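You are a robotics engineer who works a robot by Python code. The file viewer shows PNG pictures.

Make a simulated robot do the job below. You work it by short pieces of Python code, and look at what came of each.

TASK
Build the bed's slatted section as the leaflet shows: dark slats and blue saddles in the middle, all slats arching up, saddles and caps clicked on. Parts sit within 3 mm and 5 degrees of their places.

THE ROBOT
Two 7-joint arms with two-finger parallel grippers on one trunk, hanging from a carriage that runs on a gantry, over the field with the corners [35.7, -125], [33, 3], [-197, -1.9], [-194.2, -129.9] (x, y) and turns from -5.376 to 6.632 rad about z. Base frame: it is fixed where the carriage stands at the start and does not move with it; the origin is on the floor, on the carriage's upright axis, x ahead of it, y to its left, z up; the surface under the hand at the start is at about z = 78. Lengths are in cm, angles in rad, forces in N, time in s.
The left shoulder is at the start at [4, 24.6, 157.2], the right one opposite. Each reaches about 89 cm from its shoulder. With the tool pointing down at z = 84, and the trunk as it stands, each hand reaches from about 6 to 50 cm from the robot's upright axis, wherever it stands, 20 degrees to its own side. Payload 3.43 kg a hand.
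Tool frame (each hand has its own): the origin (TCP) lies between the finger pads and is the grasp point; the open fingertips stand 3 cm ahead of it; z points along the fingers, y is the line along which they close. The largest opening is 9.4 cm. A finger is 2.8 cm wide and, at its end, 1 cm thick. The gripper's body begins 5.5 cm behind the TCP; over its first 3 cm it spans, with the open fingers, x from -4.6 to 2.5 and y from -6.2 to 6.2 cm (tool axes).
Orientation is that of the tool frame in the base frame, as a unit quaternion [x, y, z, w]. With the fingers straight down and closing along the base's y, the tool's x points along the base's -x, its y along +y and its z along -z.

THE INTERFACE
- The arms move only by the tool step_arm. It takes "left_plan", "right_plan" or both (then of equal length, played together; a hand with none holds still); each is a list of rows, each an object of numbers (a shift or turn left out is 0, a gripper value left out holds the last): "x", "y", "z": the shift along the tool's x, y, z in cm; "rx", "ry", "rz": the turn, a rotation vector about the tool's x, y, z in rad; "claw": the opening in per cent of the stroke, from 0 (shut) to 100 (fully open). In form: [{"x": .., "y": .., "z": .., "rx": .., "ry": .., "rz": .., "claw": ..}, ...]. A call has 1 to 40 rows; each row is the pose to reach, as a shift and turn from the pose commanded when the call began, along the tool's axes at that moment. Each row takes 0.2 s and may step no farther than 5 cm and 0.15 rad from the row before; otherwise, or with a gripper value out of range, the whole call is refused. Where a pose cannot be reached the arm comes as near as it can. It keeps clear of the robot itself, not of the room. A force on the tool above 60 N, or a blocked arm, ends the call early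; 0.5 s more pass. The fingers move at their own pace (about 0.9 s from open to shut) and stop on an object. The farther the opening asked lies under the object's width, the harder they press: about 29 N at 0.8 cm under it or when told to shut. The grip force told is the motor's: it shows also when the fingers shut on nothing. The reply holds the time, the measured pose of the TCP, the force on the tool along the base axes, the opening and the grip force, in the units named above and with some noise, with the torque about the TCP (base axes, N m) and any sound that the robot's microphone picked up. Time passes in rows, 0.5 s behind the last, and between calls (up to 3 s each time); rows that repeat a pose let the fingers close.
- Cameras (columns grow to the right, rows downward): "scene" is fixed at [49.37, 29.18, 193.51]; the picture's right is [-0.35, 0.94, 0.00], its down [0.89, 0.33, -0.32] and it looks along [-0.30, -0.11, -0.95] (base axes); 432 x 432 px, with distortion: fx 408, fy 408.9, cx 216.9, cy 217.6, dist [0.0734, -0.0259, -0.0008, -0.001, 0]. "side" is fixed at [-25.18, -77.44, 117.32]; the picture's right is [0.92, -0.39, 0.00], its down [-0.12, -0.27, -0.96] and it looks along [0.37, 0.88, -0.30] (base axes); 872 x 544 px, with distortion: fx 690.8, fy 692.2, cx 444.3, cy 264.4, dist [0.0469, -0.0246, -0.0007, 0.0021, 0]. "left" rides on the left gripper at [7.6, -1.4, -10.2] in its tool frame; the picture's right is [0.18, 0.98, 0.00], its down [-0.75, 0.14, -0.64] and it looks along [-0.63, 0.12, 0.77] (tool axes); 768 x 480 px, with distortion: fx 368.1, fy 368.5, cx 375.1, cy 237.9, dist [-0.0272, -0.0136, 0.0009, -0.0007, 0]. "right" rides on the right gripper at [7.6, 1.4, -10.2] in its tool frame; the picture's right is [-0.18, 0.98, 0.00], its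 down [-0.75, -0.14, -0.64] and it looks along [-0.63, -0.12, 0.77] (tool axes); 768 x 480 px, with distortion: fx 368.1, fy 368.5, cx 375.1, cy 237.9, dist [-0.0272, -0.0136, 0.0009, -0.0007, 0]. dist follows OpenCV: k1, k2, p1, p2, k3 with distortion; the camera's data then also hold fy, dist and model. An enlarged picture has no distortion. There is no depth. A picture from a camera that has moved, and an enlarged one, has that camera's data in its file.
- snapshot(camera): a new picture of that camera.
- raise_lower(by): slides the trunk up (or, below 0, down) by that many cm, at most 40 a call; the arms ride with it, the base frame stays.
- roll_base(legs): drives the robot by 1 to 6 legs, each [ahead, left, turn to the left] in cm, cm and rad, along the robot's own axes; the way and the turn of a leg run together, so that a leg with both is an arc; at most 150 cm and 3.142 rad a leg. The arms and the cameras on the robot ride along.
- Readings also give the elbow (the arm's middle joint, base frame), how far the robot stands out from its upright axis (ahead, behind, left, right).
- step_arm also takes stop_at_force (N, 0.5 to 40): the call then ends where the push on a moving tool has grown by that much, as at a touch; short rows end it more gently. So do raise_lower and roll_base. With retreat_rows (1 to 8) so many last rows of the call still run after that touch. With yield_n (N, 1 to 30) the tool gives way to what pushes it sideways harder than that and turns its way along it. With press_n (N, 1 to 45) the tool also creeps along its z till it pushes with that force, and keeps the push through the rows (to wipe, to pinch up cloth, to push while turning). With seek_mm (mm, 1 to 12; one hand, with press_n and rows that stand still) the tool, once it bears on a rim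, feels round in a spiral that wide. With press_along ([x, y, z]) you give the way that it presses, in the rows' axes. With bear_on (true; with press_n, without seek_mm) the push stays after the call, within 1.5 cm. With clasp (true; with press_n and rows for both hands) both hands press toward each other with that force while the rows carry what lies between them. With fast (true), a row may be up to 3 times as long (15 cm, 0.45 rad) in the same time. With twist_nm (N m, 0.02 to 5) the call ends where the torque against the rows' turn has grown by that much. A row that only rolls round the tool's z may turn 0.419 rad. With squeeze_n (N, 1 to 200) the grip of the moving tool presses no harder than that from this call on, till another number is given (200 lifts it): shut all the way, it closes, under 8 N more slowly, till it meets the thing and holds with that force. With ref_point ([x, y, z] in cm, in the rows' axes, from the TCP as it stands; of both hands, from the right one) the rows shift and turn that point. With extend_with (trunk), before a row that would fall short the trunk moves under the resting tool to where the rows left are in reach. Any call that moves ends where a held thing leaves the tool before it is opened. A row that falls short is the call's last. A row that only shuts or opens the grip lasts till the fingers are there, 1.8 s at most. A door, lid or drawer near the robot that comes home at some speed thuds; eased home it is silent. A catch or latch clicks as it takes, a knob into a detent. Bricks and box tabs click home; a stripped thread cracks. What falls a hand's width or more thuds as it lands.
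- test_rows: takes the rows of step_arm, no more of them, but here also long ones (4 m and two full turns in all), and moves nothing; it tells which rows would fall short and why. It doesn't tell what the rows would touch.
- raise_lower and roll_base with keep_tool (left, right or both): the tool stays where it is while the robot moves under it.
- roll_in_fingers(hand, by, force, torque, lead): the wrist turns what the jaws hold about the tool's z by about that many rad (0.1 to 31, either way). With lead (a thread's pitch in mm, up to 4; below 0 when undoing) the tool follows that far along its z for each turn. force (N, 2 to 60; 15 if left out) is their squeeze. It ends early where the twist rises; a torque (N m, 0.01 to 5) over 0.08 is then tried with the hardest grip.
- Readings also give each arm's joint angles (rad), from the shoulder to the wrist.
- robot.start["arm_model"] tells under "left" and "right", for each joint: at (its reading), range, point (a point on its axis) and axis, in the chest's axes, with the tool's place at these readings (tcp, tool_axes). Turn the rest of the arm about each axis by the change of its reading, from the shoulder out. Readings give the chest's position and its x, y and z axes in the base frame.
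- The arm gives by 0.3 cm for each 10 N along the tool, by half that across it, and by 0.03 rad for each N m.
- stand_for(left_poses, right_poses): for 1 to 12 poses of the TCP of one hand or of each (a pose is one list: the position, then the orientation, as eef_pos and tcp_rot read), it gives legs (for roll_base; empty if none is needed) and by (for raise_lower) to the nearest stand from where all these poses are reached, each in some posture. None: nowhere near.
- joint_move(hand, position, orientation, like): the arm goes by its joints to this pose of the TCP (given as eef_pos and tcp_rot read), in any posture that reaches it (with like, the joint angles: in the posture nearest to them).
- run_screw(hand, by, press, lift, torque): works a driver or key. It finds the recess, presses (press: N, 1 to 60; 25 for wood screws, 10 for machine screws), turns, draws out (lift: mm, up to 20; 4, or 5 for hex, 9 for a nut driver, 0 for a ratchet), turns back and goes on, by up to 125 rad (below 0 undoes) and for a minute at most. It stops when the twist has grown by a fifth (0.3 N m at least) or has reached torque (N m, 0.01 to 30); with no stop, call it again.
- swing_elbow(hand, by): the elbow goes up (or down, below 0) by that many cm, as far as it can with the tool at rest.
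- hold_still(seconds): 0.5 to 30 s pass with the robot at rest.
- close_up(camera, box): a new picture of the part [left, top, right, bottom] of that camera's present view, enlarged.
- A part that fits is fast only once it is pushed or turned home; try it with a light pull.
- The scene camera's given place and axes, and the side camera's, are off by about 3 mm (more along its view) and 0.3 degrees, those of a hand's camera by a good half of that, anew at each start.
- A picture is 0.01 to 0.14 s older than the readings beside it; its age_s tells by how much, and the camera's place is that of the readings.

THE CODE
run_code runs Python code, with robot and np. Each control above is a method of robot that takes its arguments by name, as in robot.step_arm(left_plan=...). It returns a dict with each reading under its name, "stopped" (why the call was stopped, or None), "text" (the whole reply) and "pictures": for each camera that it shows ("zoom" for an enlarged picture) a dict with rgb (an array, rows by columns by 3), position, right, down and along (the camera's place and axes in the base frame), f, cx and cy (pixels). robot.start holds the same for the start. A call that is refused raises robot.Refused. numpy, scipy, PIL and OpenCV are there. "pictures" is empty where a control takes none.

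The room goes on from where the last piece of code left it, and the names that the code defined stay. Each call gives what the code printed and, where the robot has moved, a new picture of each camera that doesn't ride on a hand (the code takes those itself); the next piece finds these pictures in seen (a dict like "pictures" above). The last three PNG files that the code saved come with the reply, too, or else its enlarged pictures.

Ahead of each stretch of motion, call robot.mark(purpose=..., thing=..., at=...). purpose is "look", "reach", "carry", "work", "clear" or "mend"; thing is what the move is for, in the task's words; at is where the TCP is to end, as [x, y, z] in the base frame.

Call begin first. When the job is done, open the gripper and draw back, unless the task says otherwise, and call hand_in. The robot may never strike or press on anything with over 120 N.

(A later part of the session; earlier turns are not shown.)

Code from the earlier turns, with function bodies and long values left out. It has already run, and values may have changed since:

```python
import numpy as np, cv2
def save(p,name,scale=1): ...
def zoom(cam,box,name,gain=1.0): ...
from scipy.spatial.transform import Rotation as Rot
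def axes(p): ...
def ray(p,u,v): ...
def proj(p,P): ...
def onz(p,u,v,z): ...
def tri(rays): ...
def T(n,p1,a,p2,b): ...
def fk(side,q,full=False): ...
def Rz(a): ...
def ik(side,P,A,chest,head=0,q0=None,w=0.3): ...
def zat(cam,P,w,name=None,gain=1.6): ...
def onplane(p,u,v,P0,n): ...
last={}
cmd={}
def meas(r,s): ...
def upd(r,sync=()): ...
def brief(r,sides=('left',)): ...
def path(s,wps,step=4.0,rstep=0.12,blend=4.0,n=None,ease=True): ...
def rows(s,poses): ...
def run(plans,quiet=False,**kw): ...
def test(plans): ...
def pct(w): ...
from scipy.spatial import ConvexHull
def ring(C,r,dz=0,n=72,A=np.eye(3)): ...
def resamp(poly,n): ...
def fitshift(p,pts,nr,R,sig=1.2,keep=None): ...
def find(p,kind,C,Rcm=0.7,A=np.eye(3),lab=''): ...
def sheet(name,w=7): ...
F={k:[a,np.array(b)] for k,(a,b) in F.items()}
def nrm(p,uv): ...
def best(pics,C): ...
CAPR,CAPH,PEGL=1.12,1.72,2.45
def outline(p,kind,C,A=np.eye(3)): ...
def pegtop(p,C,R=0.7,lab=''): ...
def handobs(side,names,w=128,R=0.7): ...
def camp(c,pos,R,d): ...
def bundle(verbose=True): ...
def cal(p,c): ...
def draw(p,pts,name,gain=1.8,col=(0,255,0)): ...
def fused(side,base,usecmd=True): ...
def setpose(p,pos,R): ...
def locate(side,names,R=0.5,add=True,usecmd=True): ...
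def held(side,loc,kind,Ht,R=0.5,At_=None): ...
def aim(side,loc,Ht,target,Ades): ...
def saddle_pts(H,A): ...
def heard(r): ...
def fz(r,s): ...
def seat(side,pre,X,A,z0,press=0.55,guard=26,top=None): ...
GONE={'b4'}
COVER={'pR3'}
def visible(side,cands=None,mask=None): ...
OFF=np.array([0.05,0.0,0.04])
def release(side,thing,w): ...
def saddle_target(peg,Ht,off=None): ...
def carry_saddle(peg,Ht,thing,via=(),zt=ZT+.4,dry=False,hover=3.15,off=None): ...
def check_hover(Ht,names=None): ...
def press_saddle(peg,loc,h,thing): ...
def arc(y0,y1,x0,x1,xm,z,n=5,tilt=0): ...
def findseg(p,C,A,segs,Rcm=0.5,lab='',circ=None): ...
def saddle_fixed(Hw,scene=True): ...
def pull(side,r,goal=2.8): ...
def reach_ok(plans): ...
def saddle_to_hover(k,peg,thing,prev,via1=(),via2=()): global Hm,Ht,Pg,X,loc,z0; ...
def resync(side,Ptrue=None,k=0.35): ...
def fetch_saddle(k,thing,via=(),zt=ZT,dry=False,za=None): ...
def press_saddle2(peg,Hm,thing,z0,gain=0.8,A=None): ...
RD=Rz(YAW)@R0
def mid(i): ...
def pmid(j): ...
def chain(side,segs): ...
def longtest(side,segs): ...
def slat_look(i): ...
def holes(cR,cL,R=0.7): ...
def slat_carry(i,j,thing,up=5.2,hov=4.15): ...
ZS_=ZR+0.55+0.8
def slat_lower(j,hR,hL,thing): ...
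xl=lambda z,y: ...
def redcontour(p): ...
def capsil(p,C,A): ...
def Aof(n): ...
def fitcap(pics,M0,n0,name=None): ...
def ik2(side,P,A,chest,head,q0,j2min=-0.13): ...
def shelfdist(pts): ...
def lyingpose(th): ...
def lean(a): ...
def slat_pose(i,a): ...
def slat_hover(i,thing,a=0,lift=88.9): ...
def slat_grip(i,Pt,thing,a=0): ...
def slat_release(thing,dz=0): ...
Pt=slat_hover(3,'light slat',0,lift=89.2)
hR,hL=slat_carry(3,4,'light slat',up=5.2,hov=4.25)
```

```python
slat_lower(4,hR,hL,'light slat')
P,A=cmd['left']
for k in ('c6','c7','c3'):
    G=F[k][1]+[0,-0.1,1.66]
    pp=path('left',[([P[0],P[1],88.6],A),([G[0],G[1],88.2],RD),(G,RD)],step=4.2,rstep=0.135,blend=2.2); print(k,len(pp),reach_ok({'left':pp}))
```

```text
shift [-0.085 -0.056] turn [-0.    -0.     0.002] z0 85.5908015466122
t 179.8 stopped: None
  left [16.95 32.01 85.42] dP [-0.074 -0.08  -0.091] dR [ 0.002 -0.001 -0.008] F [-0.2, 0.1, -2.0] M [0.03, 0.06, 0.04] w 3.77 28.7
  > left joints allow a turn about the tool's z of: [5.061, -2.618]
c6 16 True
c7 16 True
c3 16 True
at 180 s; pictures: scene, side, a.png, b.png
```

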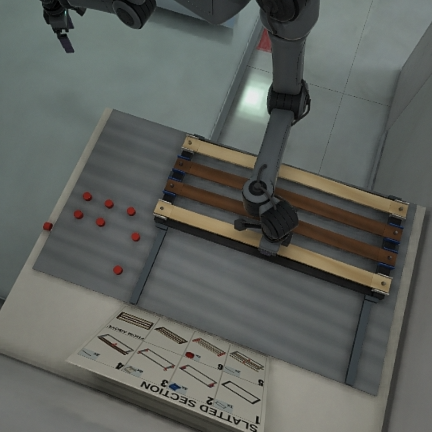

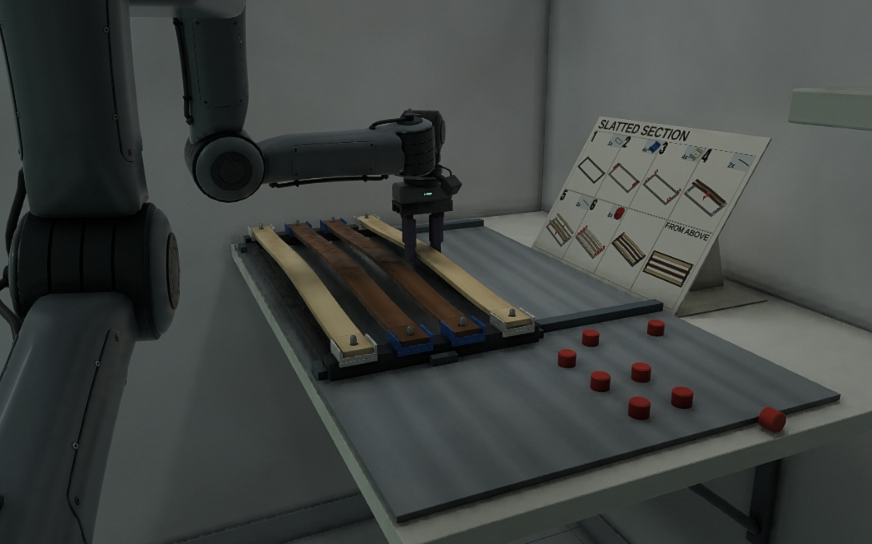

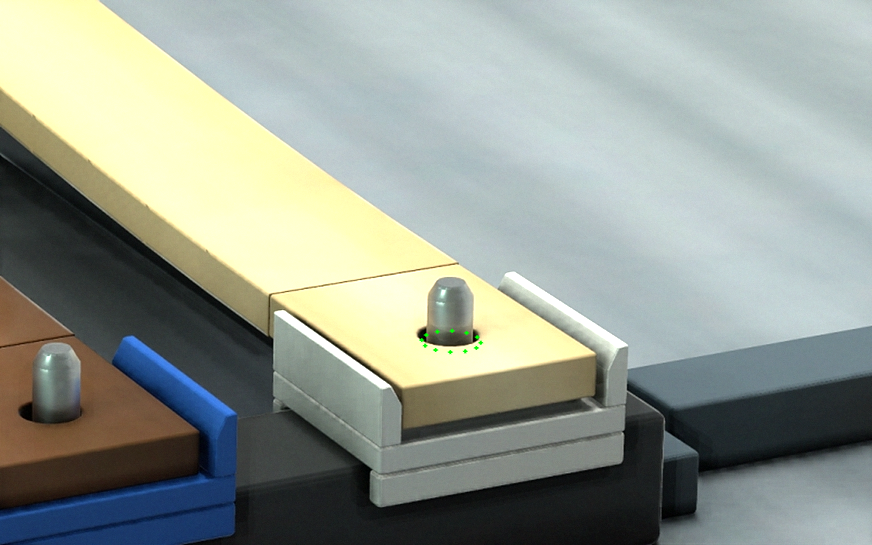

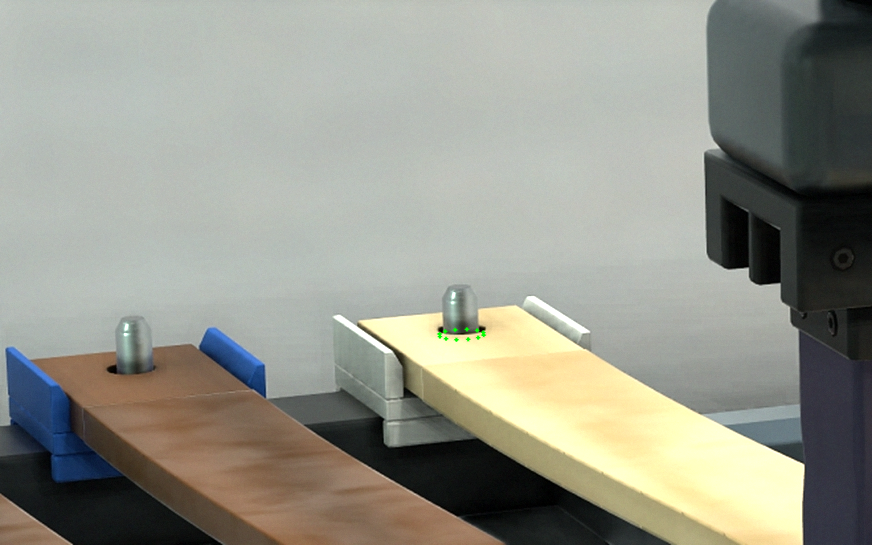

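```python
slat_release('light slat',0.12)
for i in range(1,5): GONE.update({'hR%d'%i,'hL%d'%i})
COVER.update(k for k in F if k[0]=='p')
MASKC=np.array([(20,480),(70,385),(80,355),(143,260),(255,268),(305,140),(345,125),(420,135),(450,165),(505,295),(622,318),(672,410),(700,480)],np.float32)
WO=4.2
def fetch_cap(k,via=(),zt=88.6,za=87.6,dry=False,A1=None):
    A1=RD if A1 is None else A1
    G=F[k][1]+[0,0,1.72]-A1[:,1]*0.10+OFF; P,A=cmd['left']
    pp=path('left',[([P[0],P[1],zt],A)]+[(v[0],v[1],pct(WO)) for v in via]+[([G[0],G[1],za],A1,pct(WO)),(G,A1)],step=4.2,rstep=0.135,blend=2.2)+[(G,A1,0)]
    if dry: return pp
    assert reach_ok({'left':pp})
    robot.mark(purpose='reach',thing='cap',at=list(G))
    r=run({'left':pp}); GONE.add(k); print(last['left_joint angles'])
    assert not r['stopped'] and 2.0<r['left_width']<2.4
    loc=locate('left',visible('left',mask=MASKC),add=False); h=loc[1].T@(F[k][1]-loc[0]); h=held('left',loc,'cap',h)
    return loc,h
loc,Ht=fetch_cap('c6')
sheet('a.png',6); zat('left',F['c6'][1],200,'b.png',1.5)
save(robot.snapshot(camera='left')['pictures']['left'],'l.png')
```

```text
t 180.7 stopped: None
  left [16.94 32.05 85.37] dP [-0.084 -0.04  -0.021] dR [ 0.002 -0.001 -0.008] F [-0.6, -0.4, 0.1] M [0.0, 0.07, 0.03] w 4.75 0.0
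  > left joints allow a turn about the tool's z of: [5.061, -2.618]
t 185.2 stopped: None
  left [27.38 -4.49 82.38] dP [-0.099 -0.066 -0.003] dR [-0.004 -0.     0.001] F [0.5, -0.7, 0.8] M [0.0, 0.0, -0.01] w 2.18 28.8
  > left joints allow a turn about the tool's z of: [6.109, -1.571]
[0.264, -0.073, -0.255, 1.299, 0.374, -1.571, 0.206]
reject c5 0.19107436984018855 0.55 0.01434040228521715
locate [] res None tool [27.402 -4.457 82.347] -cmd [-0.077 -0.033 -0.036] rot [-4.185  0.614  1.745]
held [-0.02   0.104  1.723] 0.6 0.7 0.006
at 185 s; pictures: scene, side, a.png, b.png, l.png
```

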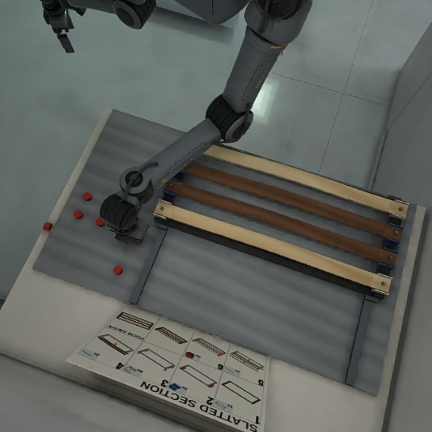

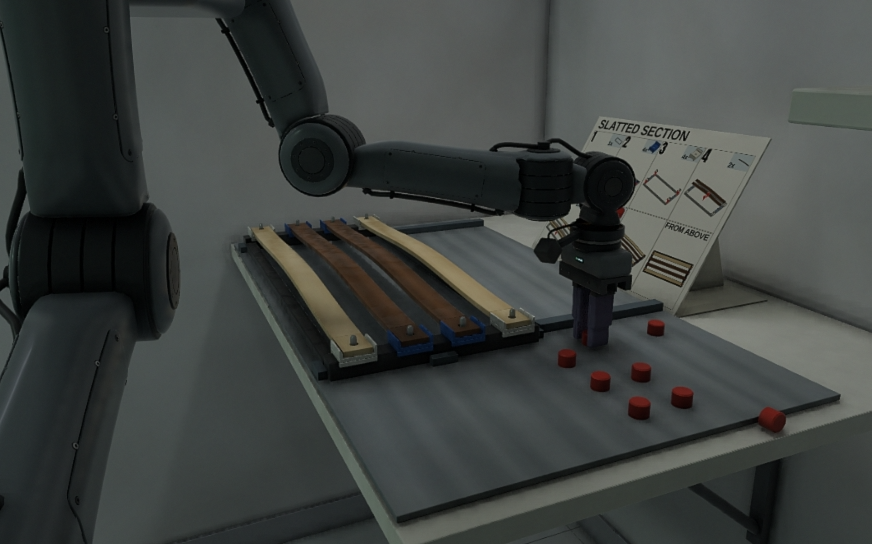

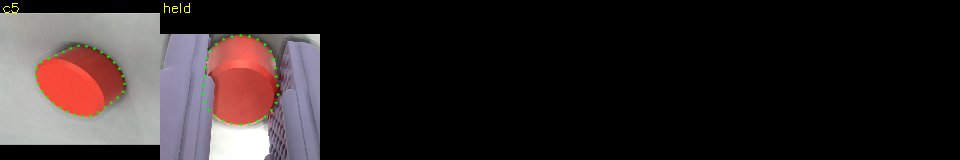

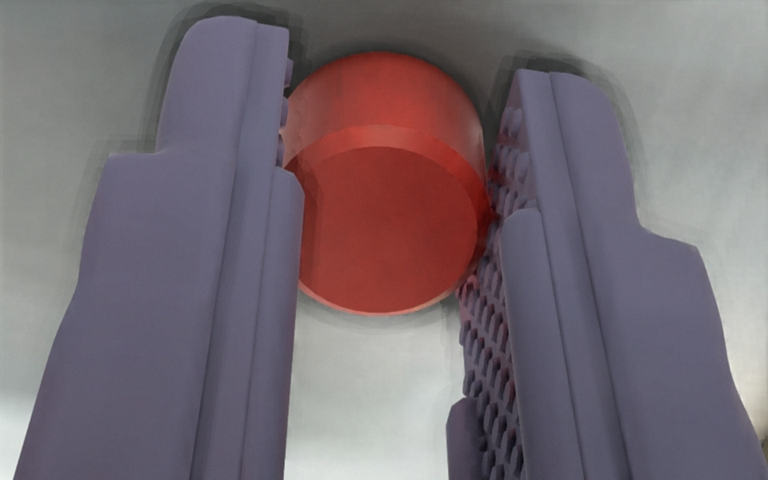

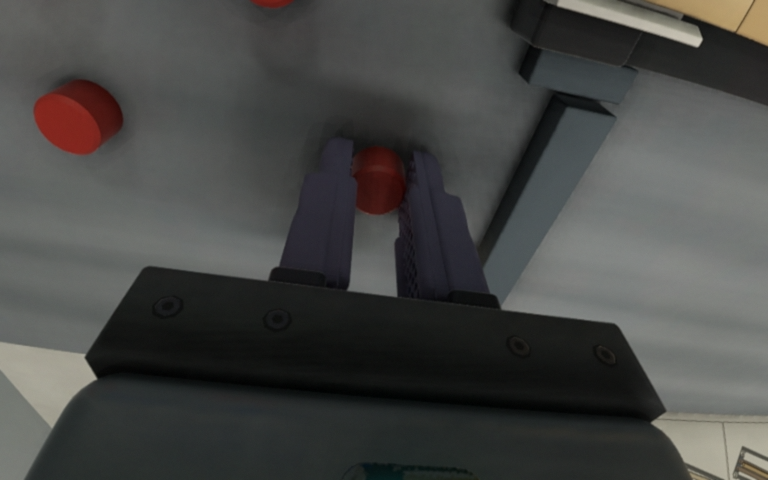

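```python
_outline=outline
def outline(p,kind,C,A=np.eye(3)):
    if kind=='pegs':
        X=np.r_[ring(C,.24),ring(C,.395,-.3),ring(C,.395,-0.9)]; U=proj(p,X); U=U[ConvexHull(U).vertices]; pts,nr=resamp(U,120)
        a=proj(p,C);b=proj(p,np.array(C)-[0,0,0.9]); d=b-a; k=((pts-a)@d)/(d@d)<0.9
        t,n2=resamp(proj(p,ring(C,.24)),40); n2*=np.sign(((t-t.mean(0))*n2).sum(1))[:,None]*np.sign(((pts-U.mean(0))*nr).sum(1).mean())
        return np.r_[pts[k],t],np.r_[nr[k],n2]
    return _outline(p,kind,C,A)
def carry_cap(peg,Ht,via=(),zt=88.9,dry=False,A1=None):
    A1=RD if A1 is None else A1; P,A=cmd['left']
    T=F[peg][1]-A1@Ht+OFF; T[2]=ZS_+CAPH+Ht[2]+OFF[2]; Hv=np.r_[(T-A1[:,0]*1.3)[:2],zt]
    pp=path('left',[([P[0],P[1],zt-0.6],A)]+list(via)+[(Hv,A1)],step=4.2,rstep=0.135,blend=2.6)
    if dry: return pp
    assert reach_ok({'left':pp})
    robot.mark(purpose='carry',thing='cap',at=list(T)); r=run({'left':pp}); print(last['left_joint angles'])
    assert not r['stopped'] and 2.0<r['left_width']<2.4 and 'out of reach' not in r['text']
    return look_cap(peg,Ht)
def look_cap(peg,Ht):
    loc=locate('left',[]); h=held('left',loc,'cap',Ht); Pg=F[peg][1]
    z=setpose(zat('left',Pg,128),loc[2],loc[3]); uv,res,ok,gr=find(z,'pegs',Pg,0.65,lab=peg); print('peg',round(res,2),round(ok,2),round(gr,3))
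    Pm=onz(z,*uv,Pg[2]); B=loc[0]+loc[1]@(h+[0,0,CAPH]); print('peg seen off by',Pm-Pg,'cap bottom to peg',Pm-B)
    draw(z,ring(Pm,.24,n=10),'b.png',1.5); sheet('a.png',6)
    return Pm-B
resync('left',F['c6'][1]-RD@Ht)
D=carry_cap('pL4',Ht,via=arc(-4.4,64,27.4,17.6,23,88.9,tilt=0.2))
save(robot.snapshot(camera='left')['pictures']['left'],'l.png')
```

```text
t 189.7 stopped: None
  left [17.47 64.14 88.81] dP [-0.088  0.082 -0.09 ] dR [ 0.    -0.008 -0.003] F [-0.3, 0.5, 0.4] M [-0.01, 0.0, 0.02] w 2.18 29.0
  > left joints allow a turn about the tool's z of: [4.363, -6.283]
[0.183, 0.489, 1.204, 1.124, 0.017, -1.639, -0.956]
locate [] res None tool [17.474 64.105 88.816] -cmd [-0.084  0.048 -0.084] rot [ 0.678 -7.372 -1.459]
held [-0.031  0.106  1.723] 0.43 0.67 0.009
peg 0.44 0.92 0.002
peg seen off by [0.203 0.011 0.   ] cap bottom to peg [-1.099 -0.071 -1.514]
at 190 s; pictures: scene, side, b.png, a.png, l.png
```

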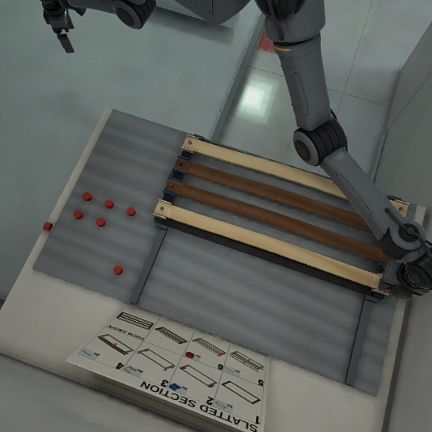

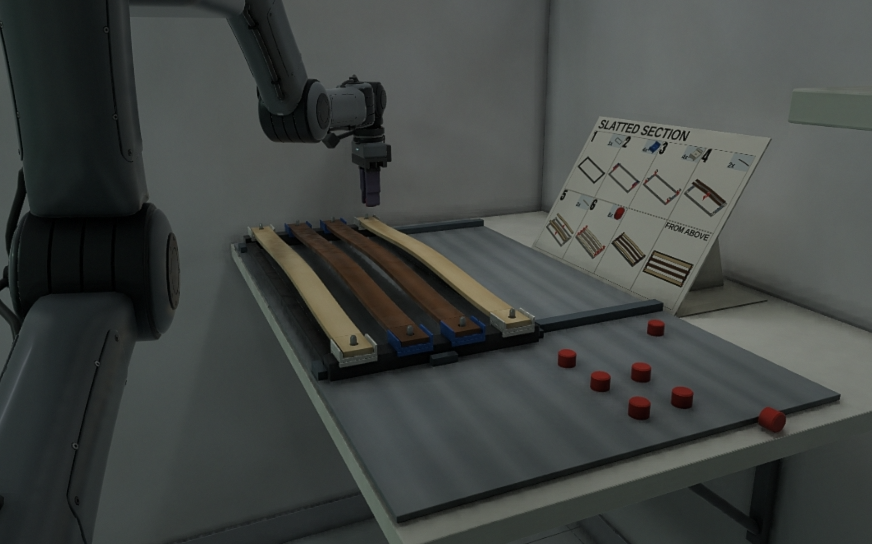

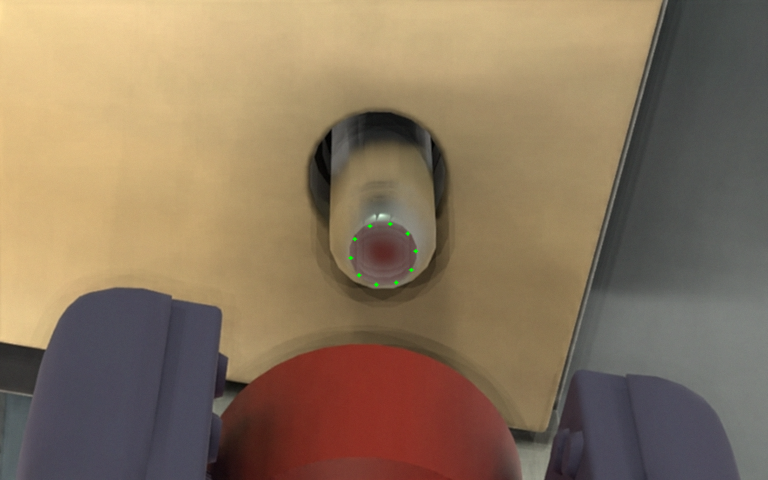

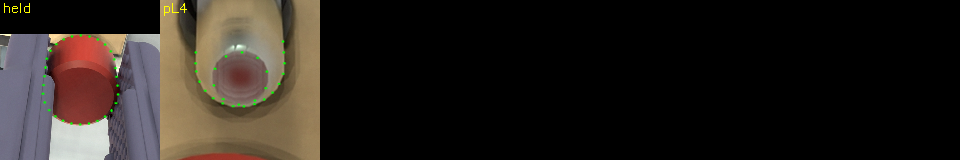

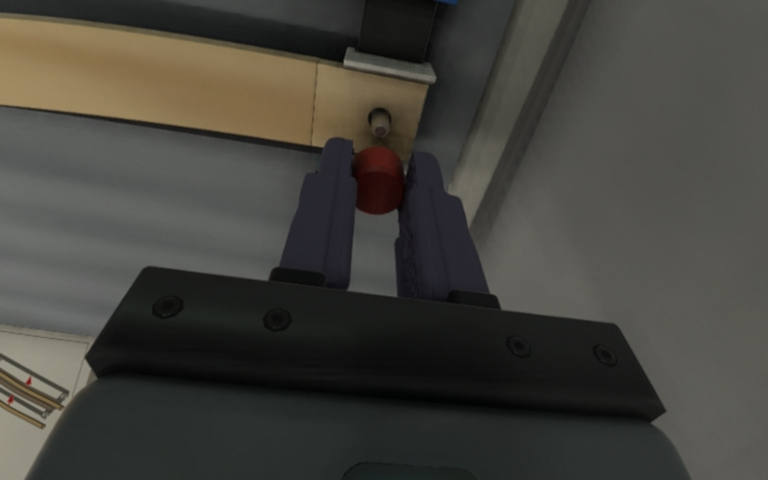

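```python
Pg=F['pL4'][1]; B=Pg-D
def side_check(B,name='c.png'):
    Pt=B+[0,0,Ht[2]+CAPH]-RD@[Ht[0],0,0]
    z=cal(zat('side',B,70),'side'); tp=[Pt+RD@np.array([x,y,3]) for x in(-1.35,1.35) for y in(-2.09,-1.09,1.09)]
    draw(z,np.r_[ring(B,1.1,n=20),tp],name,2.8)
side_check(B)
```

```text
at 190 s; pictures: c.png
```

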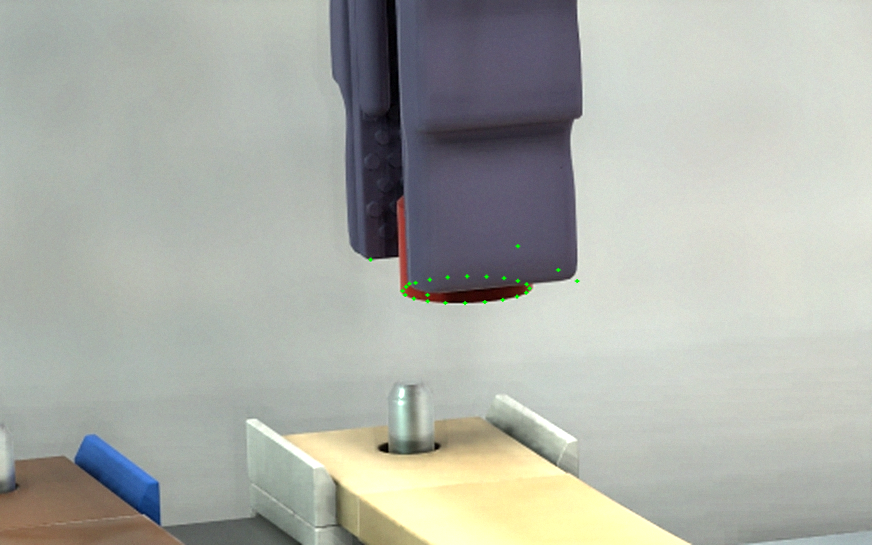

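```python
def press_cap(peg,D,press=0.5,guard=22):
    P,A=cmd['left']; _,Am=fused('left',robot.snapshot(camera='left')['pictures']['left'],False)
    e=Rot.from_matrix(RD@Am.T).as_rotvec()*[1,1,0]*0.6; An=Rot.from_rotvec(e).as_matrix()@A
    X=P[:2]+D[:2]-np.cross(e,[0,0,-3.44])[:2]; zm=P[2]+D[2]-(F[peg][1][2]-ZS_); zo=ZS_+CAPH+Ht[2]+OFF[2]; z0=(zm+zo)/2-0.02; print('z0',zm,zo)
    zt=P[2]+D[2]
    pre=[(np.r_[P[:2]+0.6*(X-P[:2]),P[2]-0.25],An,None),(np.r_[X,max(P[2]-0.7,zt+0.6)],An,None),(np.r_[X,zt+0.35],An,None)]
    robot.mark(purpose='work',thing='cap',at=list(np.r_[X,z0]))
    ok=seat('left',pre,X,An,z0,press=press,guard=guard); print('held fast:',ok)
    Pg=F[peg][1]; draw(cal(zat('side',Pg,80),'side'),ring(np.r_[Pg[:2],ZS_],1.1,n=20),'c.png',2.6); return ok
ok=press_cap('pL4',D)
```

```text
z0 86.28290748436743 86.2389996086566
t 192.7 stopped: None
  left [16.4  64.06 86.22] dP [-0.075  0.072  0.059] dR [ 0.    -0.004 -0.001] F [-0.5, 2.2, -0.2] M [0.09, -0.02, 0.03] w 2.19 28.8
  > left joints allow a turn about the tool's z of: [4.363, -6.283]
  > heard: snap
t 193.4 stopped: None
  left [16.4  64.07 86.22] dP [-0.075  0.082 -0.025] dR [ 0.    -0.004 -0.001] F [0.8, 0.8, -3.6] M [0.05, 0.01, -0.01] w 2.19 29.2
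  > left joints allow a turn about the tool's z of: [4.363, -6.283]
held fast: True
at 193 s; pictures: scene, side, c.png
```

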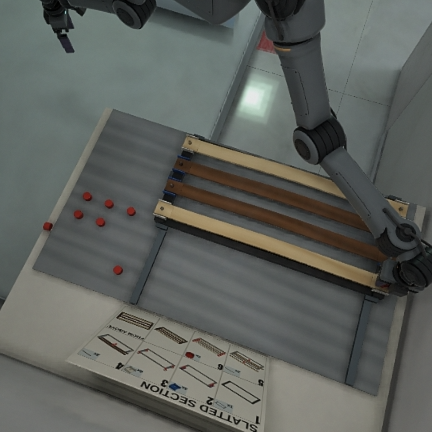

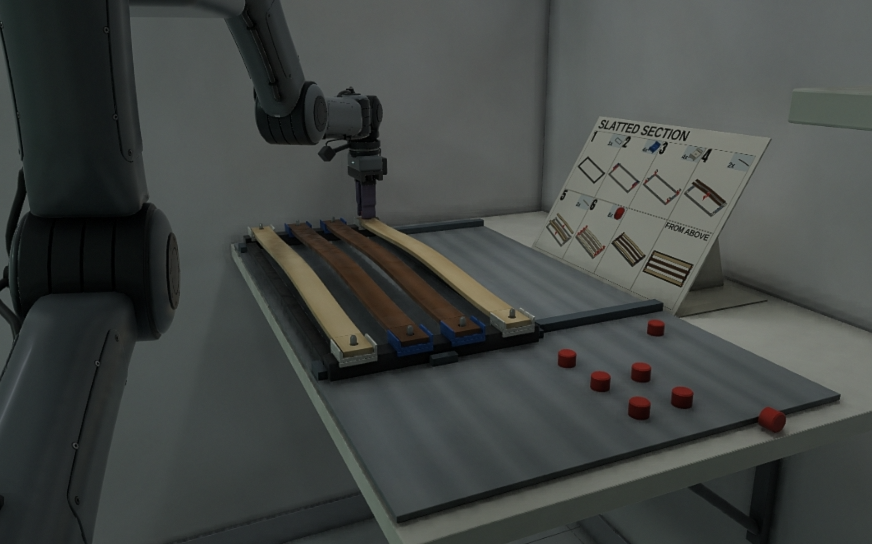

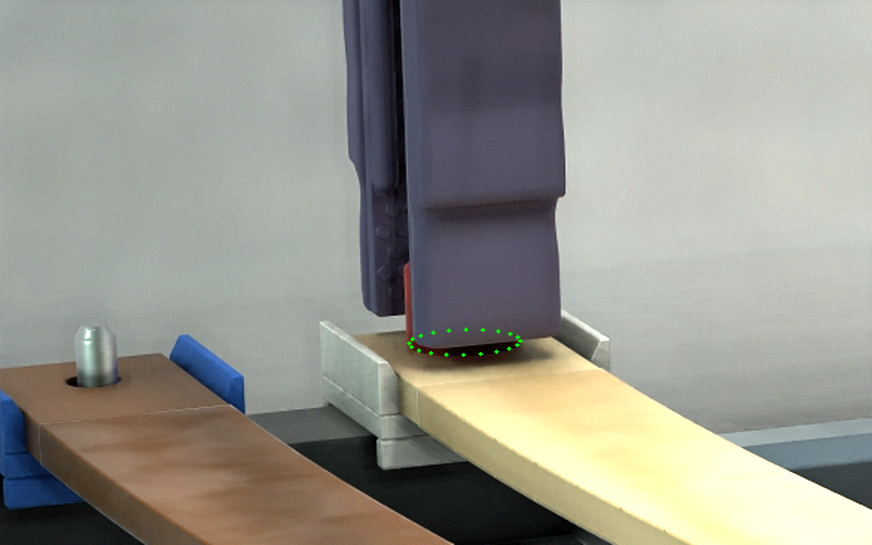

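```python
def press_cap(peg,D,press=0.5,guard=22,A1=None):
    A1=RD if A1 is None else A1
    P,A=cmd['left']; _,Am=fused('left',robot.snapshot(camera='left')['pictures']['left'],False)
    e=Rot.from_matrix(A1@Am.T).as_rotvec()*[1,1,0]*0.6; An=Rot.from_rotvec(e).as_matrix()@A
    X=P[:2]+D[:2]-np.cross(e,[0,0,-3.44])[:2]; zm=P[2]+D[2]-(F[peg][1][2]-ZS_); zo=ZS_+CAPH+Ht[2]+OFF[2]; z0=0.65*zm+0.35*zo-0.09; print('z0',zm,zo)
    zt=P[2]+D[2]
    pre=[(np.r_[P[:2]+0.6*(X-P[:2]),P[2]-0.25],An,None),(np.r_[X,max(P[2]-0.7,zt+0.6)],An,None),(np.r_[X,zt+0.35],An,None)]
    robot.mark(purpose='work',thing='cap',at=list(np.r_[X,z0]))
    ok=seat('left',pre,X,An,z0,press=press,guard=guard); print('held fast:',ok)
    Pg=F[peg][1]; draw(cal(zat('side',Pg,80),'side'),ring(np.r_[Pg[:2],ZS_],1.1,n=20),'c.png',2.6); return ok
def cap_release(prev):
    ptrue=np.r_[F[prev][1][:2],ZS_+CAPH-0.05]-cmd['left'][1]@Ht
    release('left','cap',WO); resync('left',ptrue)
def next_cap(prev,k,peg,via1,via2):
    global loc,Ht,D
    cap_release(prev)
    loc,Ht=fetch_cap(k,via=via1); resync('left',F[k][1]-RD@Ht)
    D=carry_cap(peg,Ht,via=via2)
next_cap('pL4','c7','pL3',arc(64,-4.9,16.3,37.9,28,88.6,tilt=0.2),arc(-4.9,64,37.9,10,25,88.9,tilt=0.2))
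side_check(F['pL3'][1]-D)
```

```text
released 4.19 
t 199.8 stopped: None
  left [38.41 -4.99 82.2 ] dP [ 0.422 -0.025 -0.18 ] dR [-0.     0.002  0.001] F [0.5, 0.4, -0.4] M [-0.03, 0.0, 0.01] w 2.16 29.2
  > left joints allow a turn about the tool's z of: [4.363, -3.491]
[0.668, -0.14, -0.051, 0.686, 0.361, -1.351, 0.086]
locate [] res None tool [38.215 -4.93  82.329] -cmd [ 0.227  0.036 -0.051] rot [-0.152  1.675  0.733]
held [0.272 0.111 1.709] 0.41 0.56 0.007
t 204.5 stopped: None
  left [10.23 63.67 88.75] dP [-0.123 -0.217 -0.15 ] dR [-0.002 -0.004 -0.003] F [0.4, -0.1, -0.4] M [0.01, -0.01, 0.0] w 2.16 28.9
  > left joints allow a turn about the tool's z of: [3.142, -5.236]
[0.087, 0.375, 1.328, 1.325, 0.07, -1.707, -1.107]
locate [] res None tool [10.325 63.769 88.852] -cmd [-0.028 -0.118 -0.048] rot [-1.653 -5.249 -1.994]
held [0.273 0.116 1.709] 0.22 0.38 0.007
peg 0.47 0.78 0.0
peg seen off by [0.165 0.036 0.   ] cap bottom to peg [-1.173  0.124 -1.561]
at 204 s; pictures: scene, side, b.png, a.png, c.png
```

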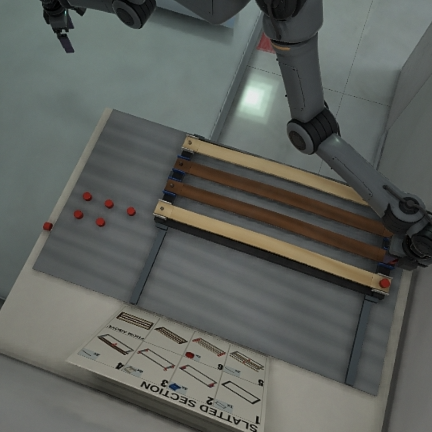

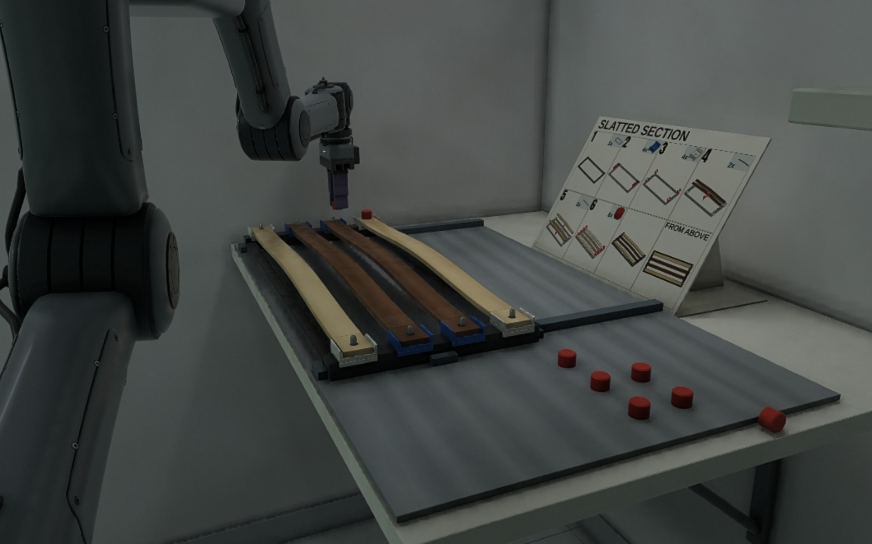

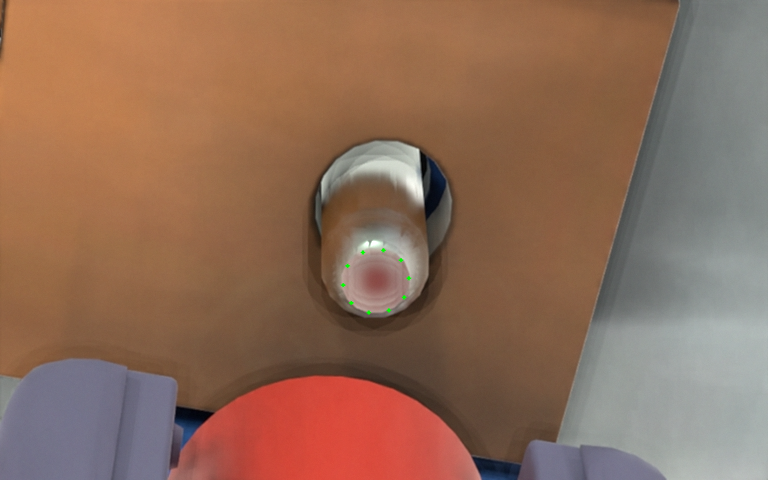

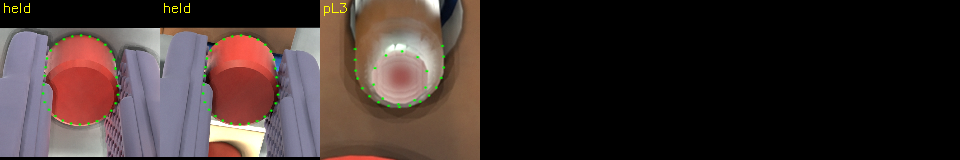

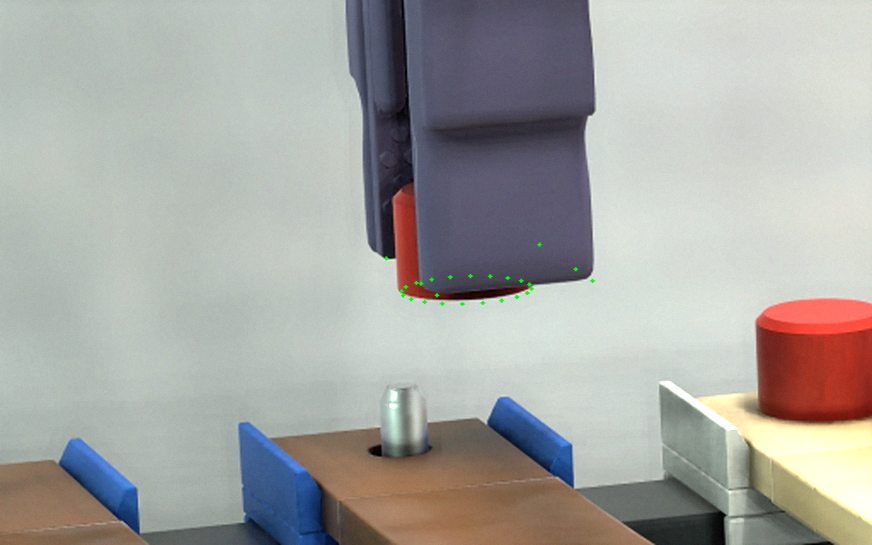

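```python
ok=press_cap('pL3',D+[0.025,0,-0.04]); assert ok
next_cap('pL3','c3','pL2',arc(64,-8.8,8.8,20.8,17,88.6,tilt=0.2),arc(-8.8,64,20.8,2.6,14,88.9,tilt=0.22))
side_check(F['pL2'][1]-D)
```

```text
z0 86.19412266788737 86.22496489187814
t 207.6 stopped: None
  left [ 9.09 63.9  85.97] dP [-0.126 -0.108 -0.065] dR [-0.001 -0.001 -0.003] F [-0.4, -2.9, 3.7] M [-0.04, 0.05, -0.04] w 2.16 29.0
  > left joints allow a turn about the tool's z of: [4.363, -6.283]
  > heard: snap
t 208.3 stopped: None
  left [ 9.1  63.9  85.97] dP [-0.116 -0.108 -0.275] dR [-0.001 -0.001 -0.003] F [-0.1, -1.5, -1.6] M [-0.05, 0.04, -0.05] w 2.16 29.5
  > left joints allow a turn about the tool's z of: [4.363, -6.283]
held fast: True
released 4.19 
t 215.0 stopped: None
  left [20.92 -8.93 82.48] dP [ 0.037 -0.059  0.098] dR [ 0.002  0.    -0.001] F [0.4, 0.5, 0.5] M [0.01, 0.0, -0.01] w 2.2 28.8
  > left joints allow a turn about the tool's z of: [5.061, -1.745]
[0.168, -0.065, -0.426, 1.426, 0.333, -1.607, 0.403]
reject c2 0.2554147218672772 0.45 0.012906009230221378
locate ['c4'] res 0.008 tool [21.071 -8.87  82.572] -cmd [0.188 0.    0.19 ] rot [ 0.589  1.091 -1.086]
held [0.259 0.123 1.951] 0.58 0.46 0.006
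t 220.2 stopped: None
  left [ 2.95 63.91 88.87] dP [ 0.106  0.208 -0.03 ] dR [ 0.004  0.    -0.003] F [0.8, 0.6, 0.2] M [0.02, 0.02, 0.0] w 2.2 29.0
  > left joints allow a turn about the tool's z of: [2.793, -1.222]
[-0.026, 0.321, 1.333, 1.424, 0.559, -1.758, -1.587]
locate [] res None tool [ 2.883 63.819 88.868] -cmd [ 0.04   0.117 -0.032] rot [ 3.137  0.115 -1.347]
held [0.256 0.126 1.951] 0.44 0.52 0.006
peg 0.33 0.77 0.003
peg seen off by [0.114 0.012 0.   ] cap bottom to peg [-1.278 -0.149 -1.338]
at 220 s; pictures: scene, side, b.png, a.png, c.png
```

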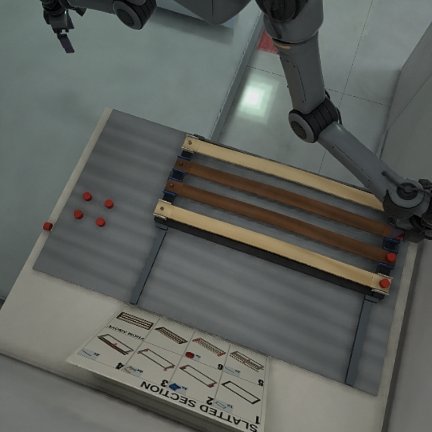

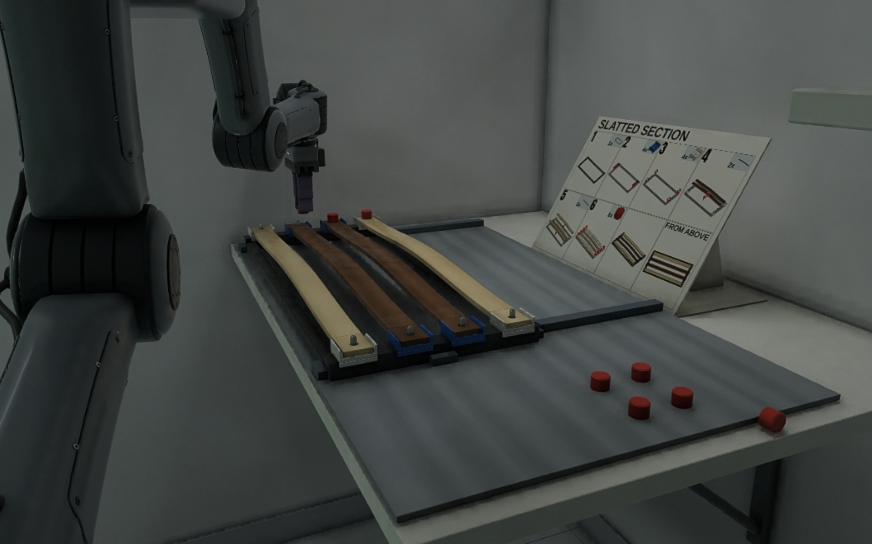

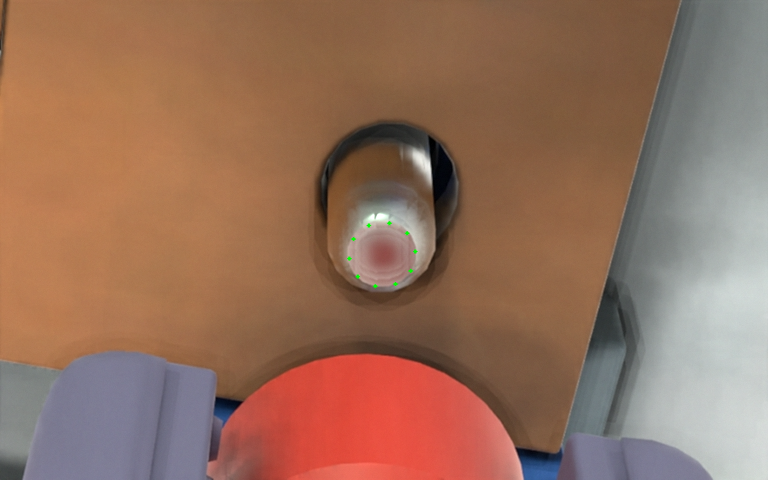

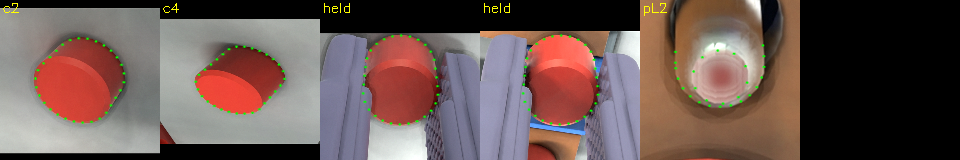

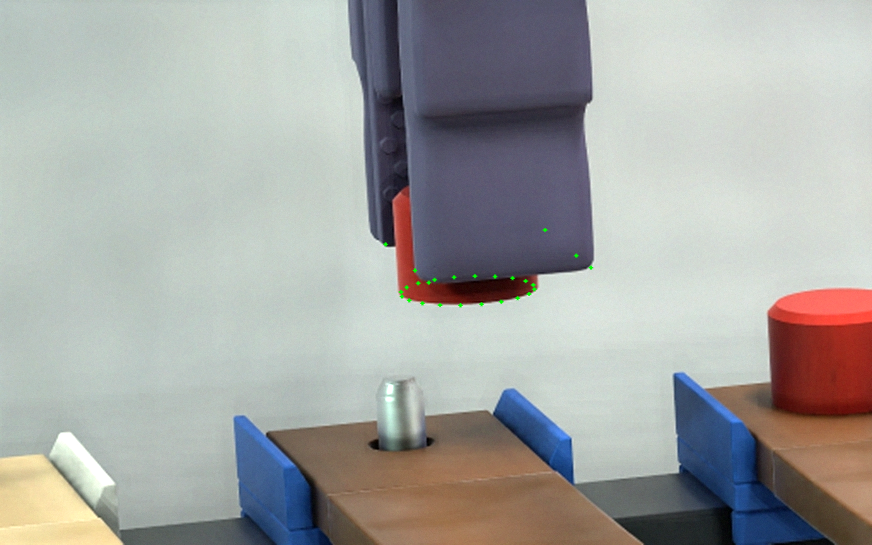

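```python
def pull(side,r,goal=3.1):
    if fz(r,side)<-1.9: return True
    for i in range(3):
        P,A=cmd[side]; dz=np.clip((fz(r,side)+goal)/30,0.04,0.35)
        r=run({side:[(P+[0,0,dz],A,None)]*3})
        if 'pop' in heard(r): print('POPPED'); return False
        if fz(r,side)<-1.7: return True
    print('NO HOLD FELT'); return False
ok=press_cap('pL2',D); assert ok
next_cap('pL2','c5','pL1',arc(64,-15.6,1.3,26.9,18,88.6,tilt=0.22),arc(-15.6,64,26.9,-4.9,14,88.9,tilt=0.22))
side_check(F['pL1'][1]-D)
```

```text
z0 86.45790648740416 86.46638542678562
t 223.3 stopped: None
  left [ 1.53 63.76 86.25] dP [-0.035  0.2   -0.041] dR [ 0.002 -0.004 -0.001] F [4.2, -3.6, 9.6] M [-0.1, -0.05, 0.0] w 2.2 29.4
  > left joints allow a turn about the tool's z of: [2.967, -5.411]
  > heard: snap
t 224.0 stopped: None
  left [ 1.53 63.75 86.25] dP [-0.035  0.19  -0.391] dR [ 0.006 -0.004 -0.001] F [3.8, 2.0, -1.4] M [-0.02, -0.1, -0.01] w 2.2 28.7
  > left joints allow a turn about the tool's z of: [2.967, -5.411]
t 224.7 stopped: None
  left [ 1.53 63.75 86.25] dP [-0.035  0.19  -0.448] dR [ 0.006 -0.004 -0.001] F [4.0, 3.6, -2.9] M [0.01, -0.09, -0.05] w 2.2 28.7
  > left joints allow a turn about the tool's z of: [2.967, -5.411]
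held fast: True
released 4.22 
left hand would fall short: row 23 (row 23: the arm would meet the robot's body; short by 2.6 cm and 0.0 rad; another posture of the arm reaches the last pose; with extend_with the robot looks for a place from which the rows are in reach)
Traceback (most recent call last):
  File "code79", line 11, in <module>
    next_cap('pL2','c5','pL1',arc(64,-15.6,1.3,26.9,18,88.6,tilt=0.22),arc(-15.6,64,26.9,-4.9,14,88.9,tilt=0.22))
    ~~~~~~~~^^^^^^^^^^^^^^^^^^^^^^^^^^^^^^^^^^^^^^^^^^^^^^^^^^^^^^^^^^^^^^^^^^^^^^^^^^^^^^^^^^^^^^^^^^^^^^^^^^^^^
  File "code77", line 18, in next_cap
    loc,Ht=fetch_cap(k,via=via1); resync('left',F[k][1]-RD@Ht)
           ~~~~~~~~~^^^^^^^^^^^^
  File "code73", line 12, in fetch_cap
    assert reach_ok({'left':pp})
           ~~~~~~~~^^^^^^^^^^^^^
AssertionError
at 227 s; pictures: scene, side, c.png
```

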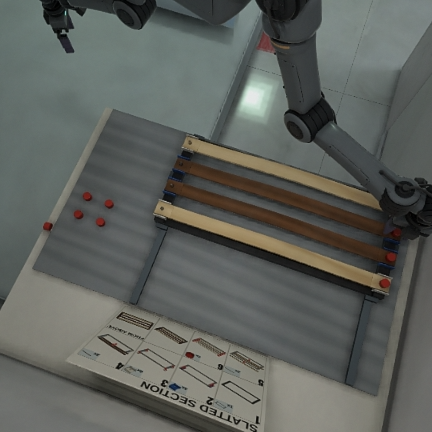

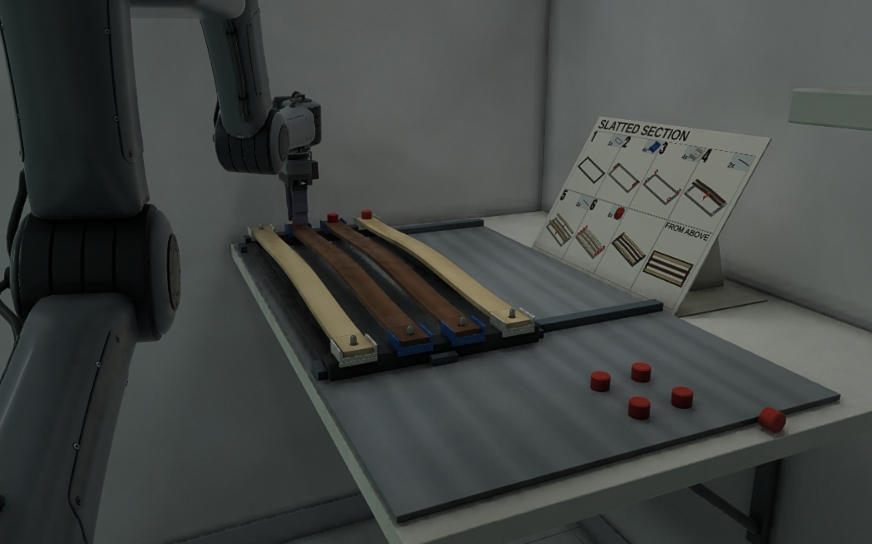

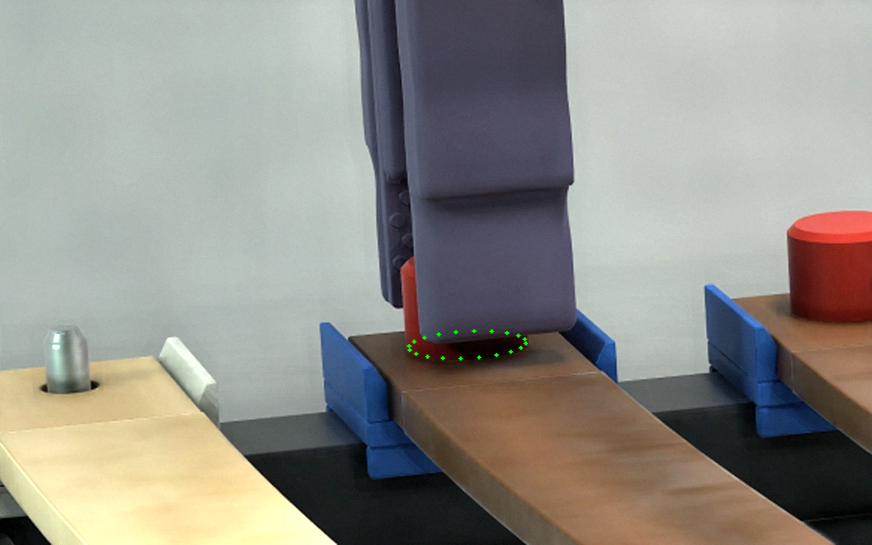

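```python
def arc2(P0,P1,xm,z,y0,y1,tilt,n=5):
    o=[]
    for u in np.linspace(0,1,n+2)[1:-1]:
        b=4*u*(1-u); o.append(([P0[0]+(P1[0]-P0[0])*u+(xm-(P0[0]+P1[0])/2)*b,P0[1]+(P1[1]-P0[1])*u,z],Rz(y0+(y1-y0)*u)@Rot.from_rotvec([0,-tilt*b,0]).as_matrix()@RD))
    return o
P=cmd['left'][0]
for k,yw in [('c2',0),('c2',-0.4),('c5',-0.4),('c5',0.4),('c5',-0.8)]:
    print(k,yw,reach_ok({'left':fetch_cap(k,via=arc2(P,F[k][1],16,88.6,0,yw,0.22),dry=True,A1=Rz(yw)@RD,za=86.8)}))
```

```text
left hand would fall short: row 22 (row 22: the arm would meet the robot's body; short by 1.7 cm and 0.0 rad; another posture of the arm reaches the last pose; with extend_with the robot looks for a place from which the rows are in reach)
c2 0 False
left hand would fall short: row 22 (row 22: the arm would meet the robot's body; short by 1.2 cm and 0.0 rad; another posture of the arm reaches the last pose; with extend_with the robot looks for a place from which the rows are in reach)
c2 -0.4 False
left hand would fall short: row 23 (row 23: the arm would meet the robot's body; short by 1.4 cm and 0.0 rad; another posture of the arm reaches the last pose; with extend_with the robot looks for a place from which the rows are in reach)
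c5 -0.4 False
left hand would fall short: row 22 (row 22: the arm would meet the robot's body; short by 0.4 cm and 0.0 rad; another posture of the arm reaches the last pose; with extend_with the robot looks for a place from which the rows are in reach)
c5 0.4 False
left hand would fall short: row 23 (row 23: the arm would meet the robot's body; short by 0.7 cm and 0.0 rad; another posture of the arm reaches the last pose; with extend_with the robot looks for a place from which the rows are in reach)
c5 -0.8 False
at 227 s; pictures: scene, side
```

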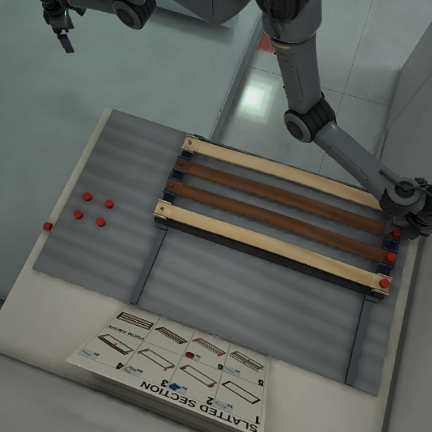

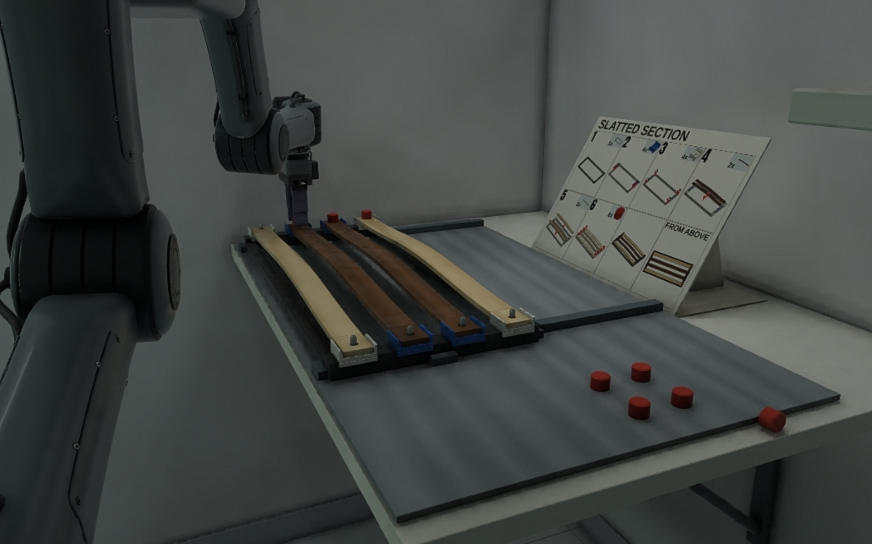

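```python
def fetch_rows(k,via,A1,zt=88.6,za=86.5,slow=1.8):
    G=F[k][1]+[0,0,1.72]-A1[:,1]*0.10+OFF; P,A=cmd['left']
    w=[([P[0],P[1],zt],A)]+[(v[0],v[1],pct(WO)) for v in via]+[([G[0],G[1],za],A1,pct(WO)),(G,A1)]
    keep=path('left',w,step=0.2,rstep=0.135*0.2/4.2,blend=2.2,ease=False); n=len(keep); out=[]; i=-1; first=True
    while i<n-1:
        left=(n-1-i)*0.2; st=np.clip(slow+(left-12)*0.25,min(slow,0.9+left*0.3),4.2)
        if first: st=2.3; first=False
        i=min(i+int(round(st/0.2)),n-1); out.append(keep[i])
    return out+[(G,A1,0)],G
for k,yw,slow in [('c2',0,1.6),('c2',0.4,1.6),('c5',0.4,1.6),('c5',0.8,1.6)]:
    pp,G=fetch_rows(k,arc2(P,F[k][1],16,88.6,0,yw,0.22),Rz(yw)@RD,slow=slow); print(k,yw,len(pp),reach_ok({'left':pp}))
```

```text
left hand would fall short: row 26 (row 26: the arm would meet the robot's body; short by 1.1 cm and 0.0 rad; another posture of the arm reaches the last pose; with extend_with the robot looks for a place from which the rows are in reach)
c2 0 29 False
left hand would fall short: row 26 (row 26: the arm would meet the robot's body; short by 1.5 cm and 0.0 rad; another posture of the arm reaches the last pose; with extend_with the robot looks for a place from which the rows are in reach)
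c2 0.4 29 False
c5 0.4 29 True
left hand would fall short: row 25 (row 25: the arm would meet the robot's body; short by 0.6 cm and 0.017 rad; another posture of the arm reaches the last pose; with extend_with the robot looks for a place from which the rows are in reach)
c5 0.8 29 False
at 227 s; pictures: scene, side
```

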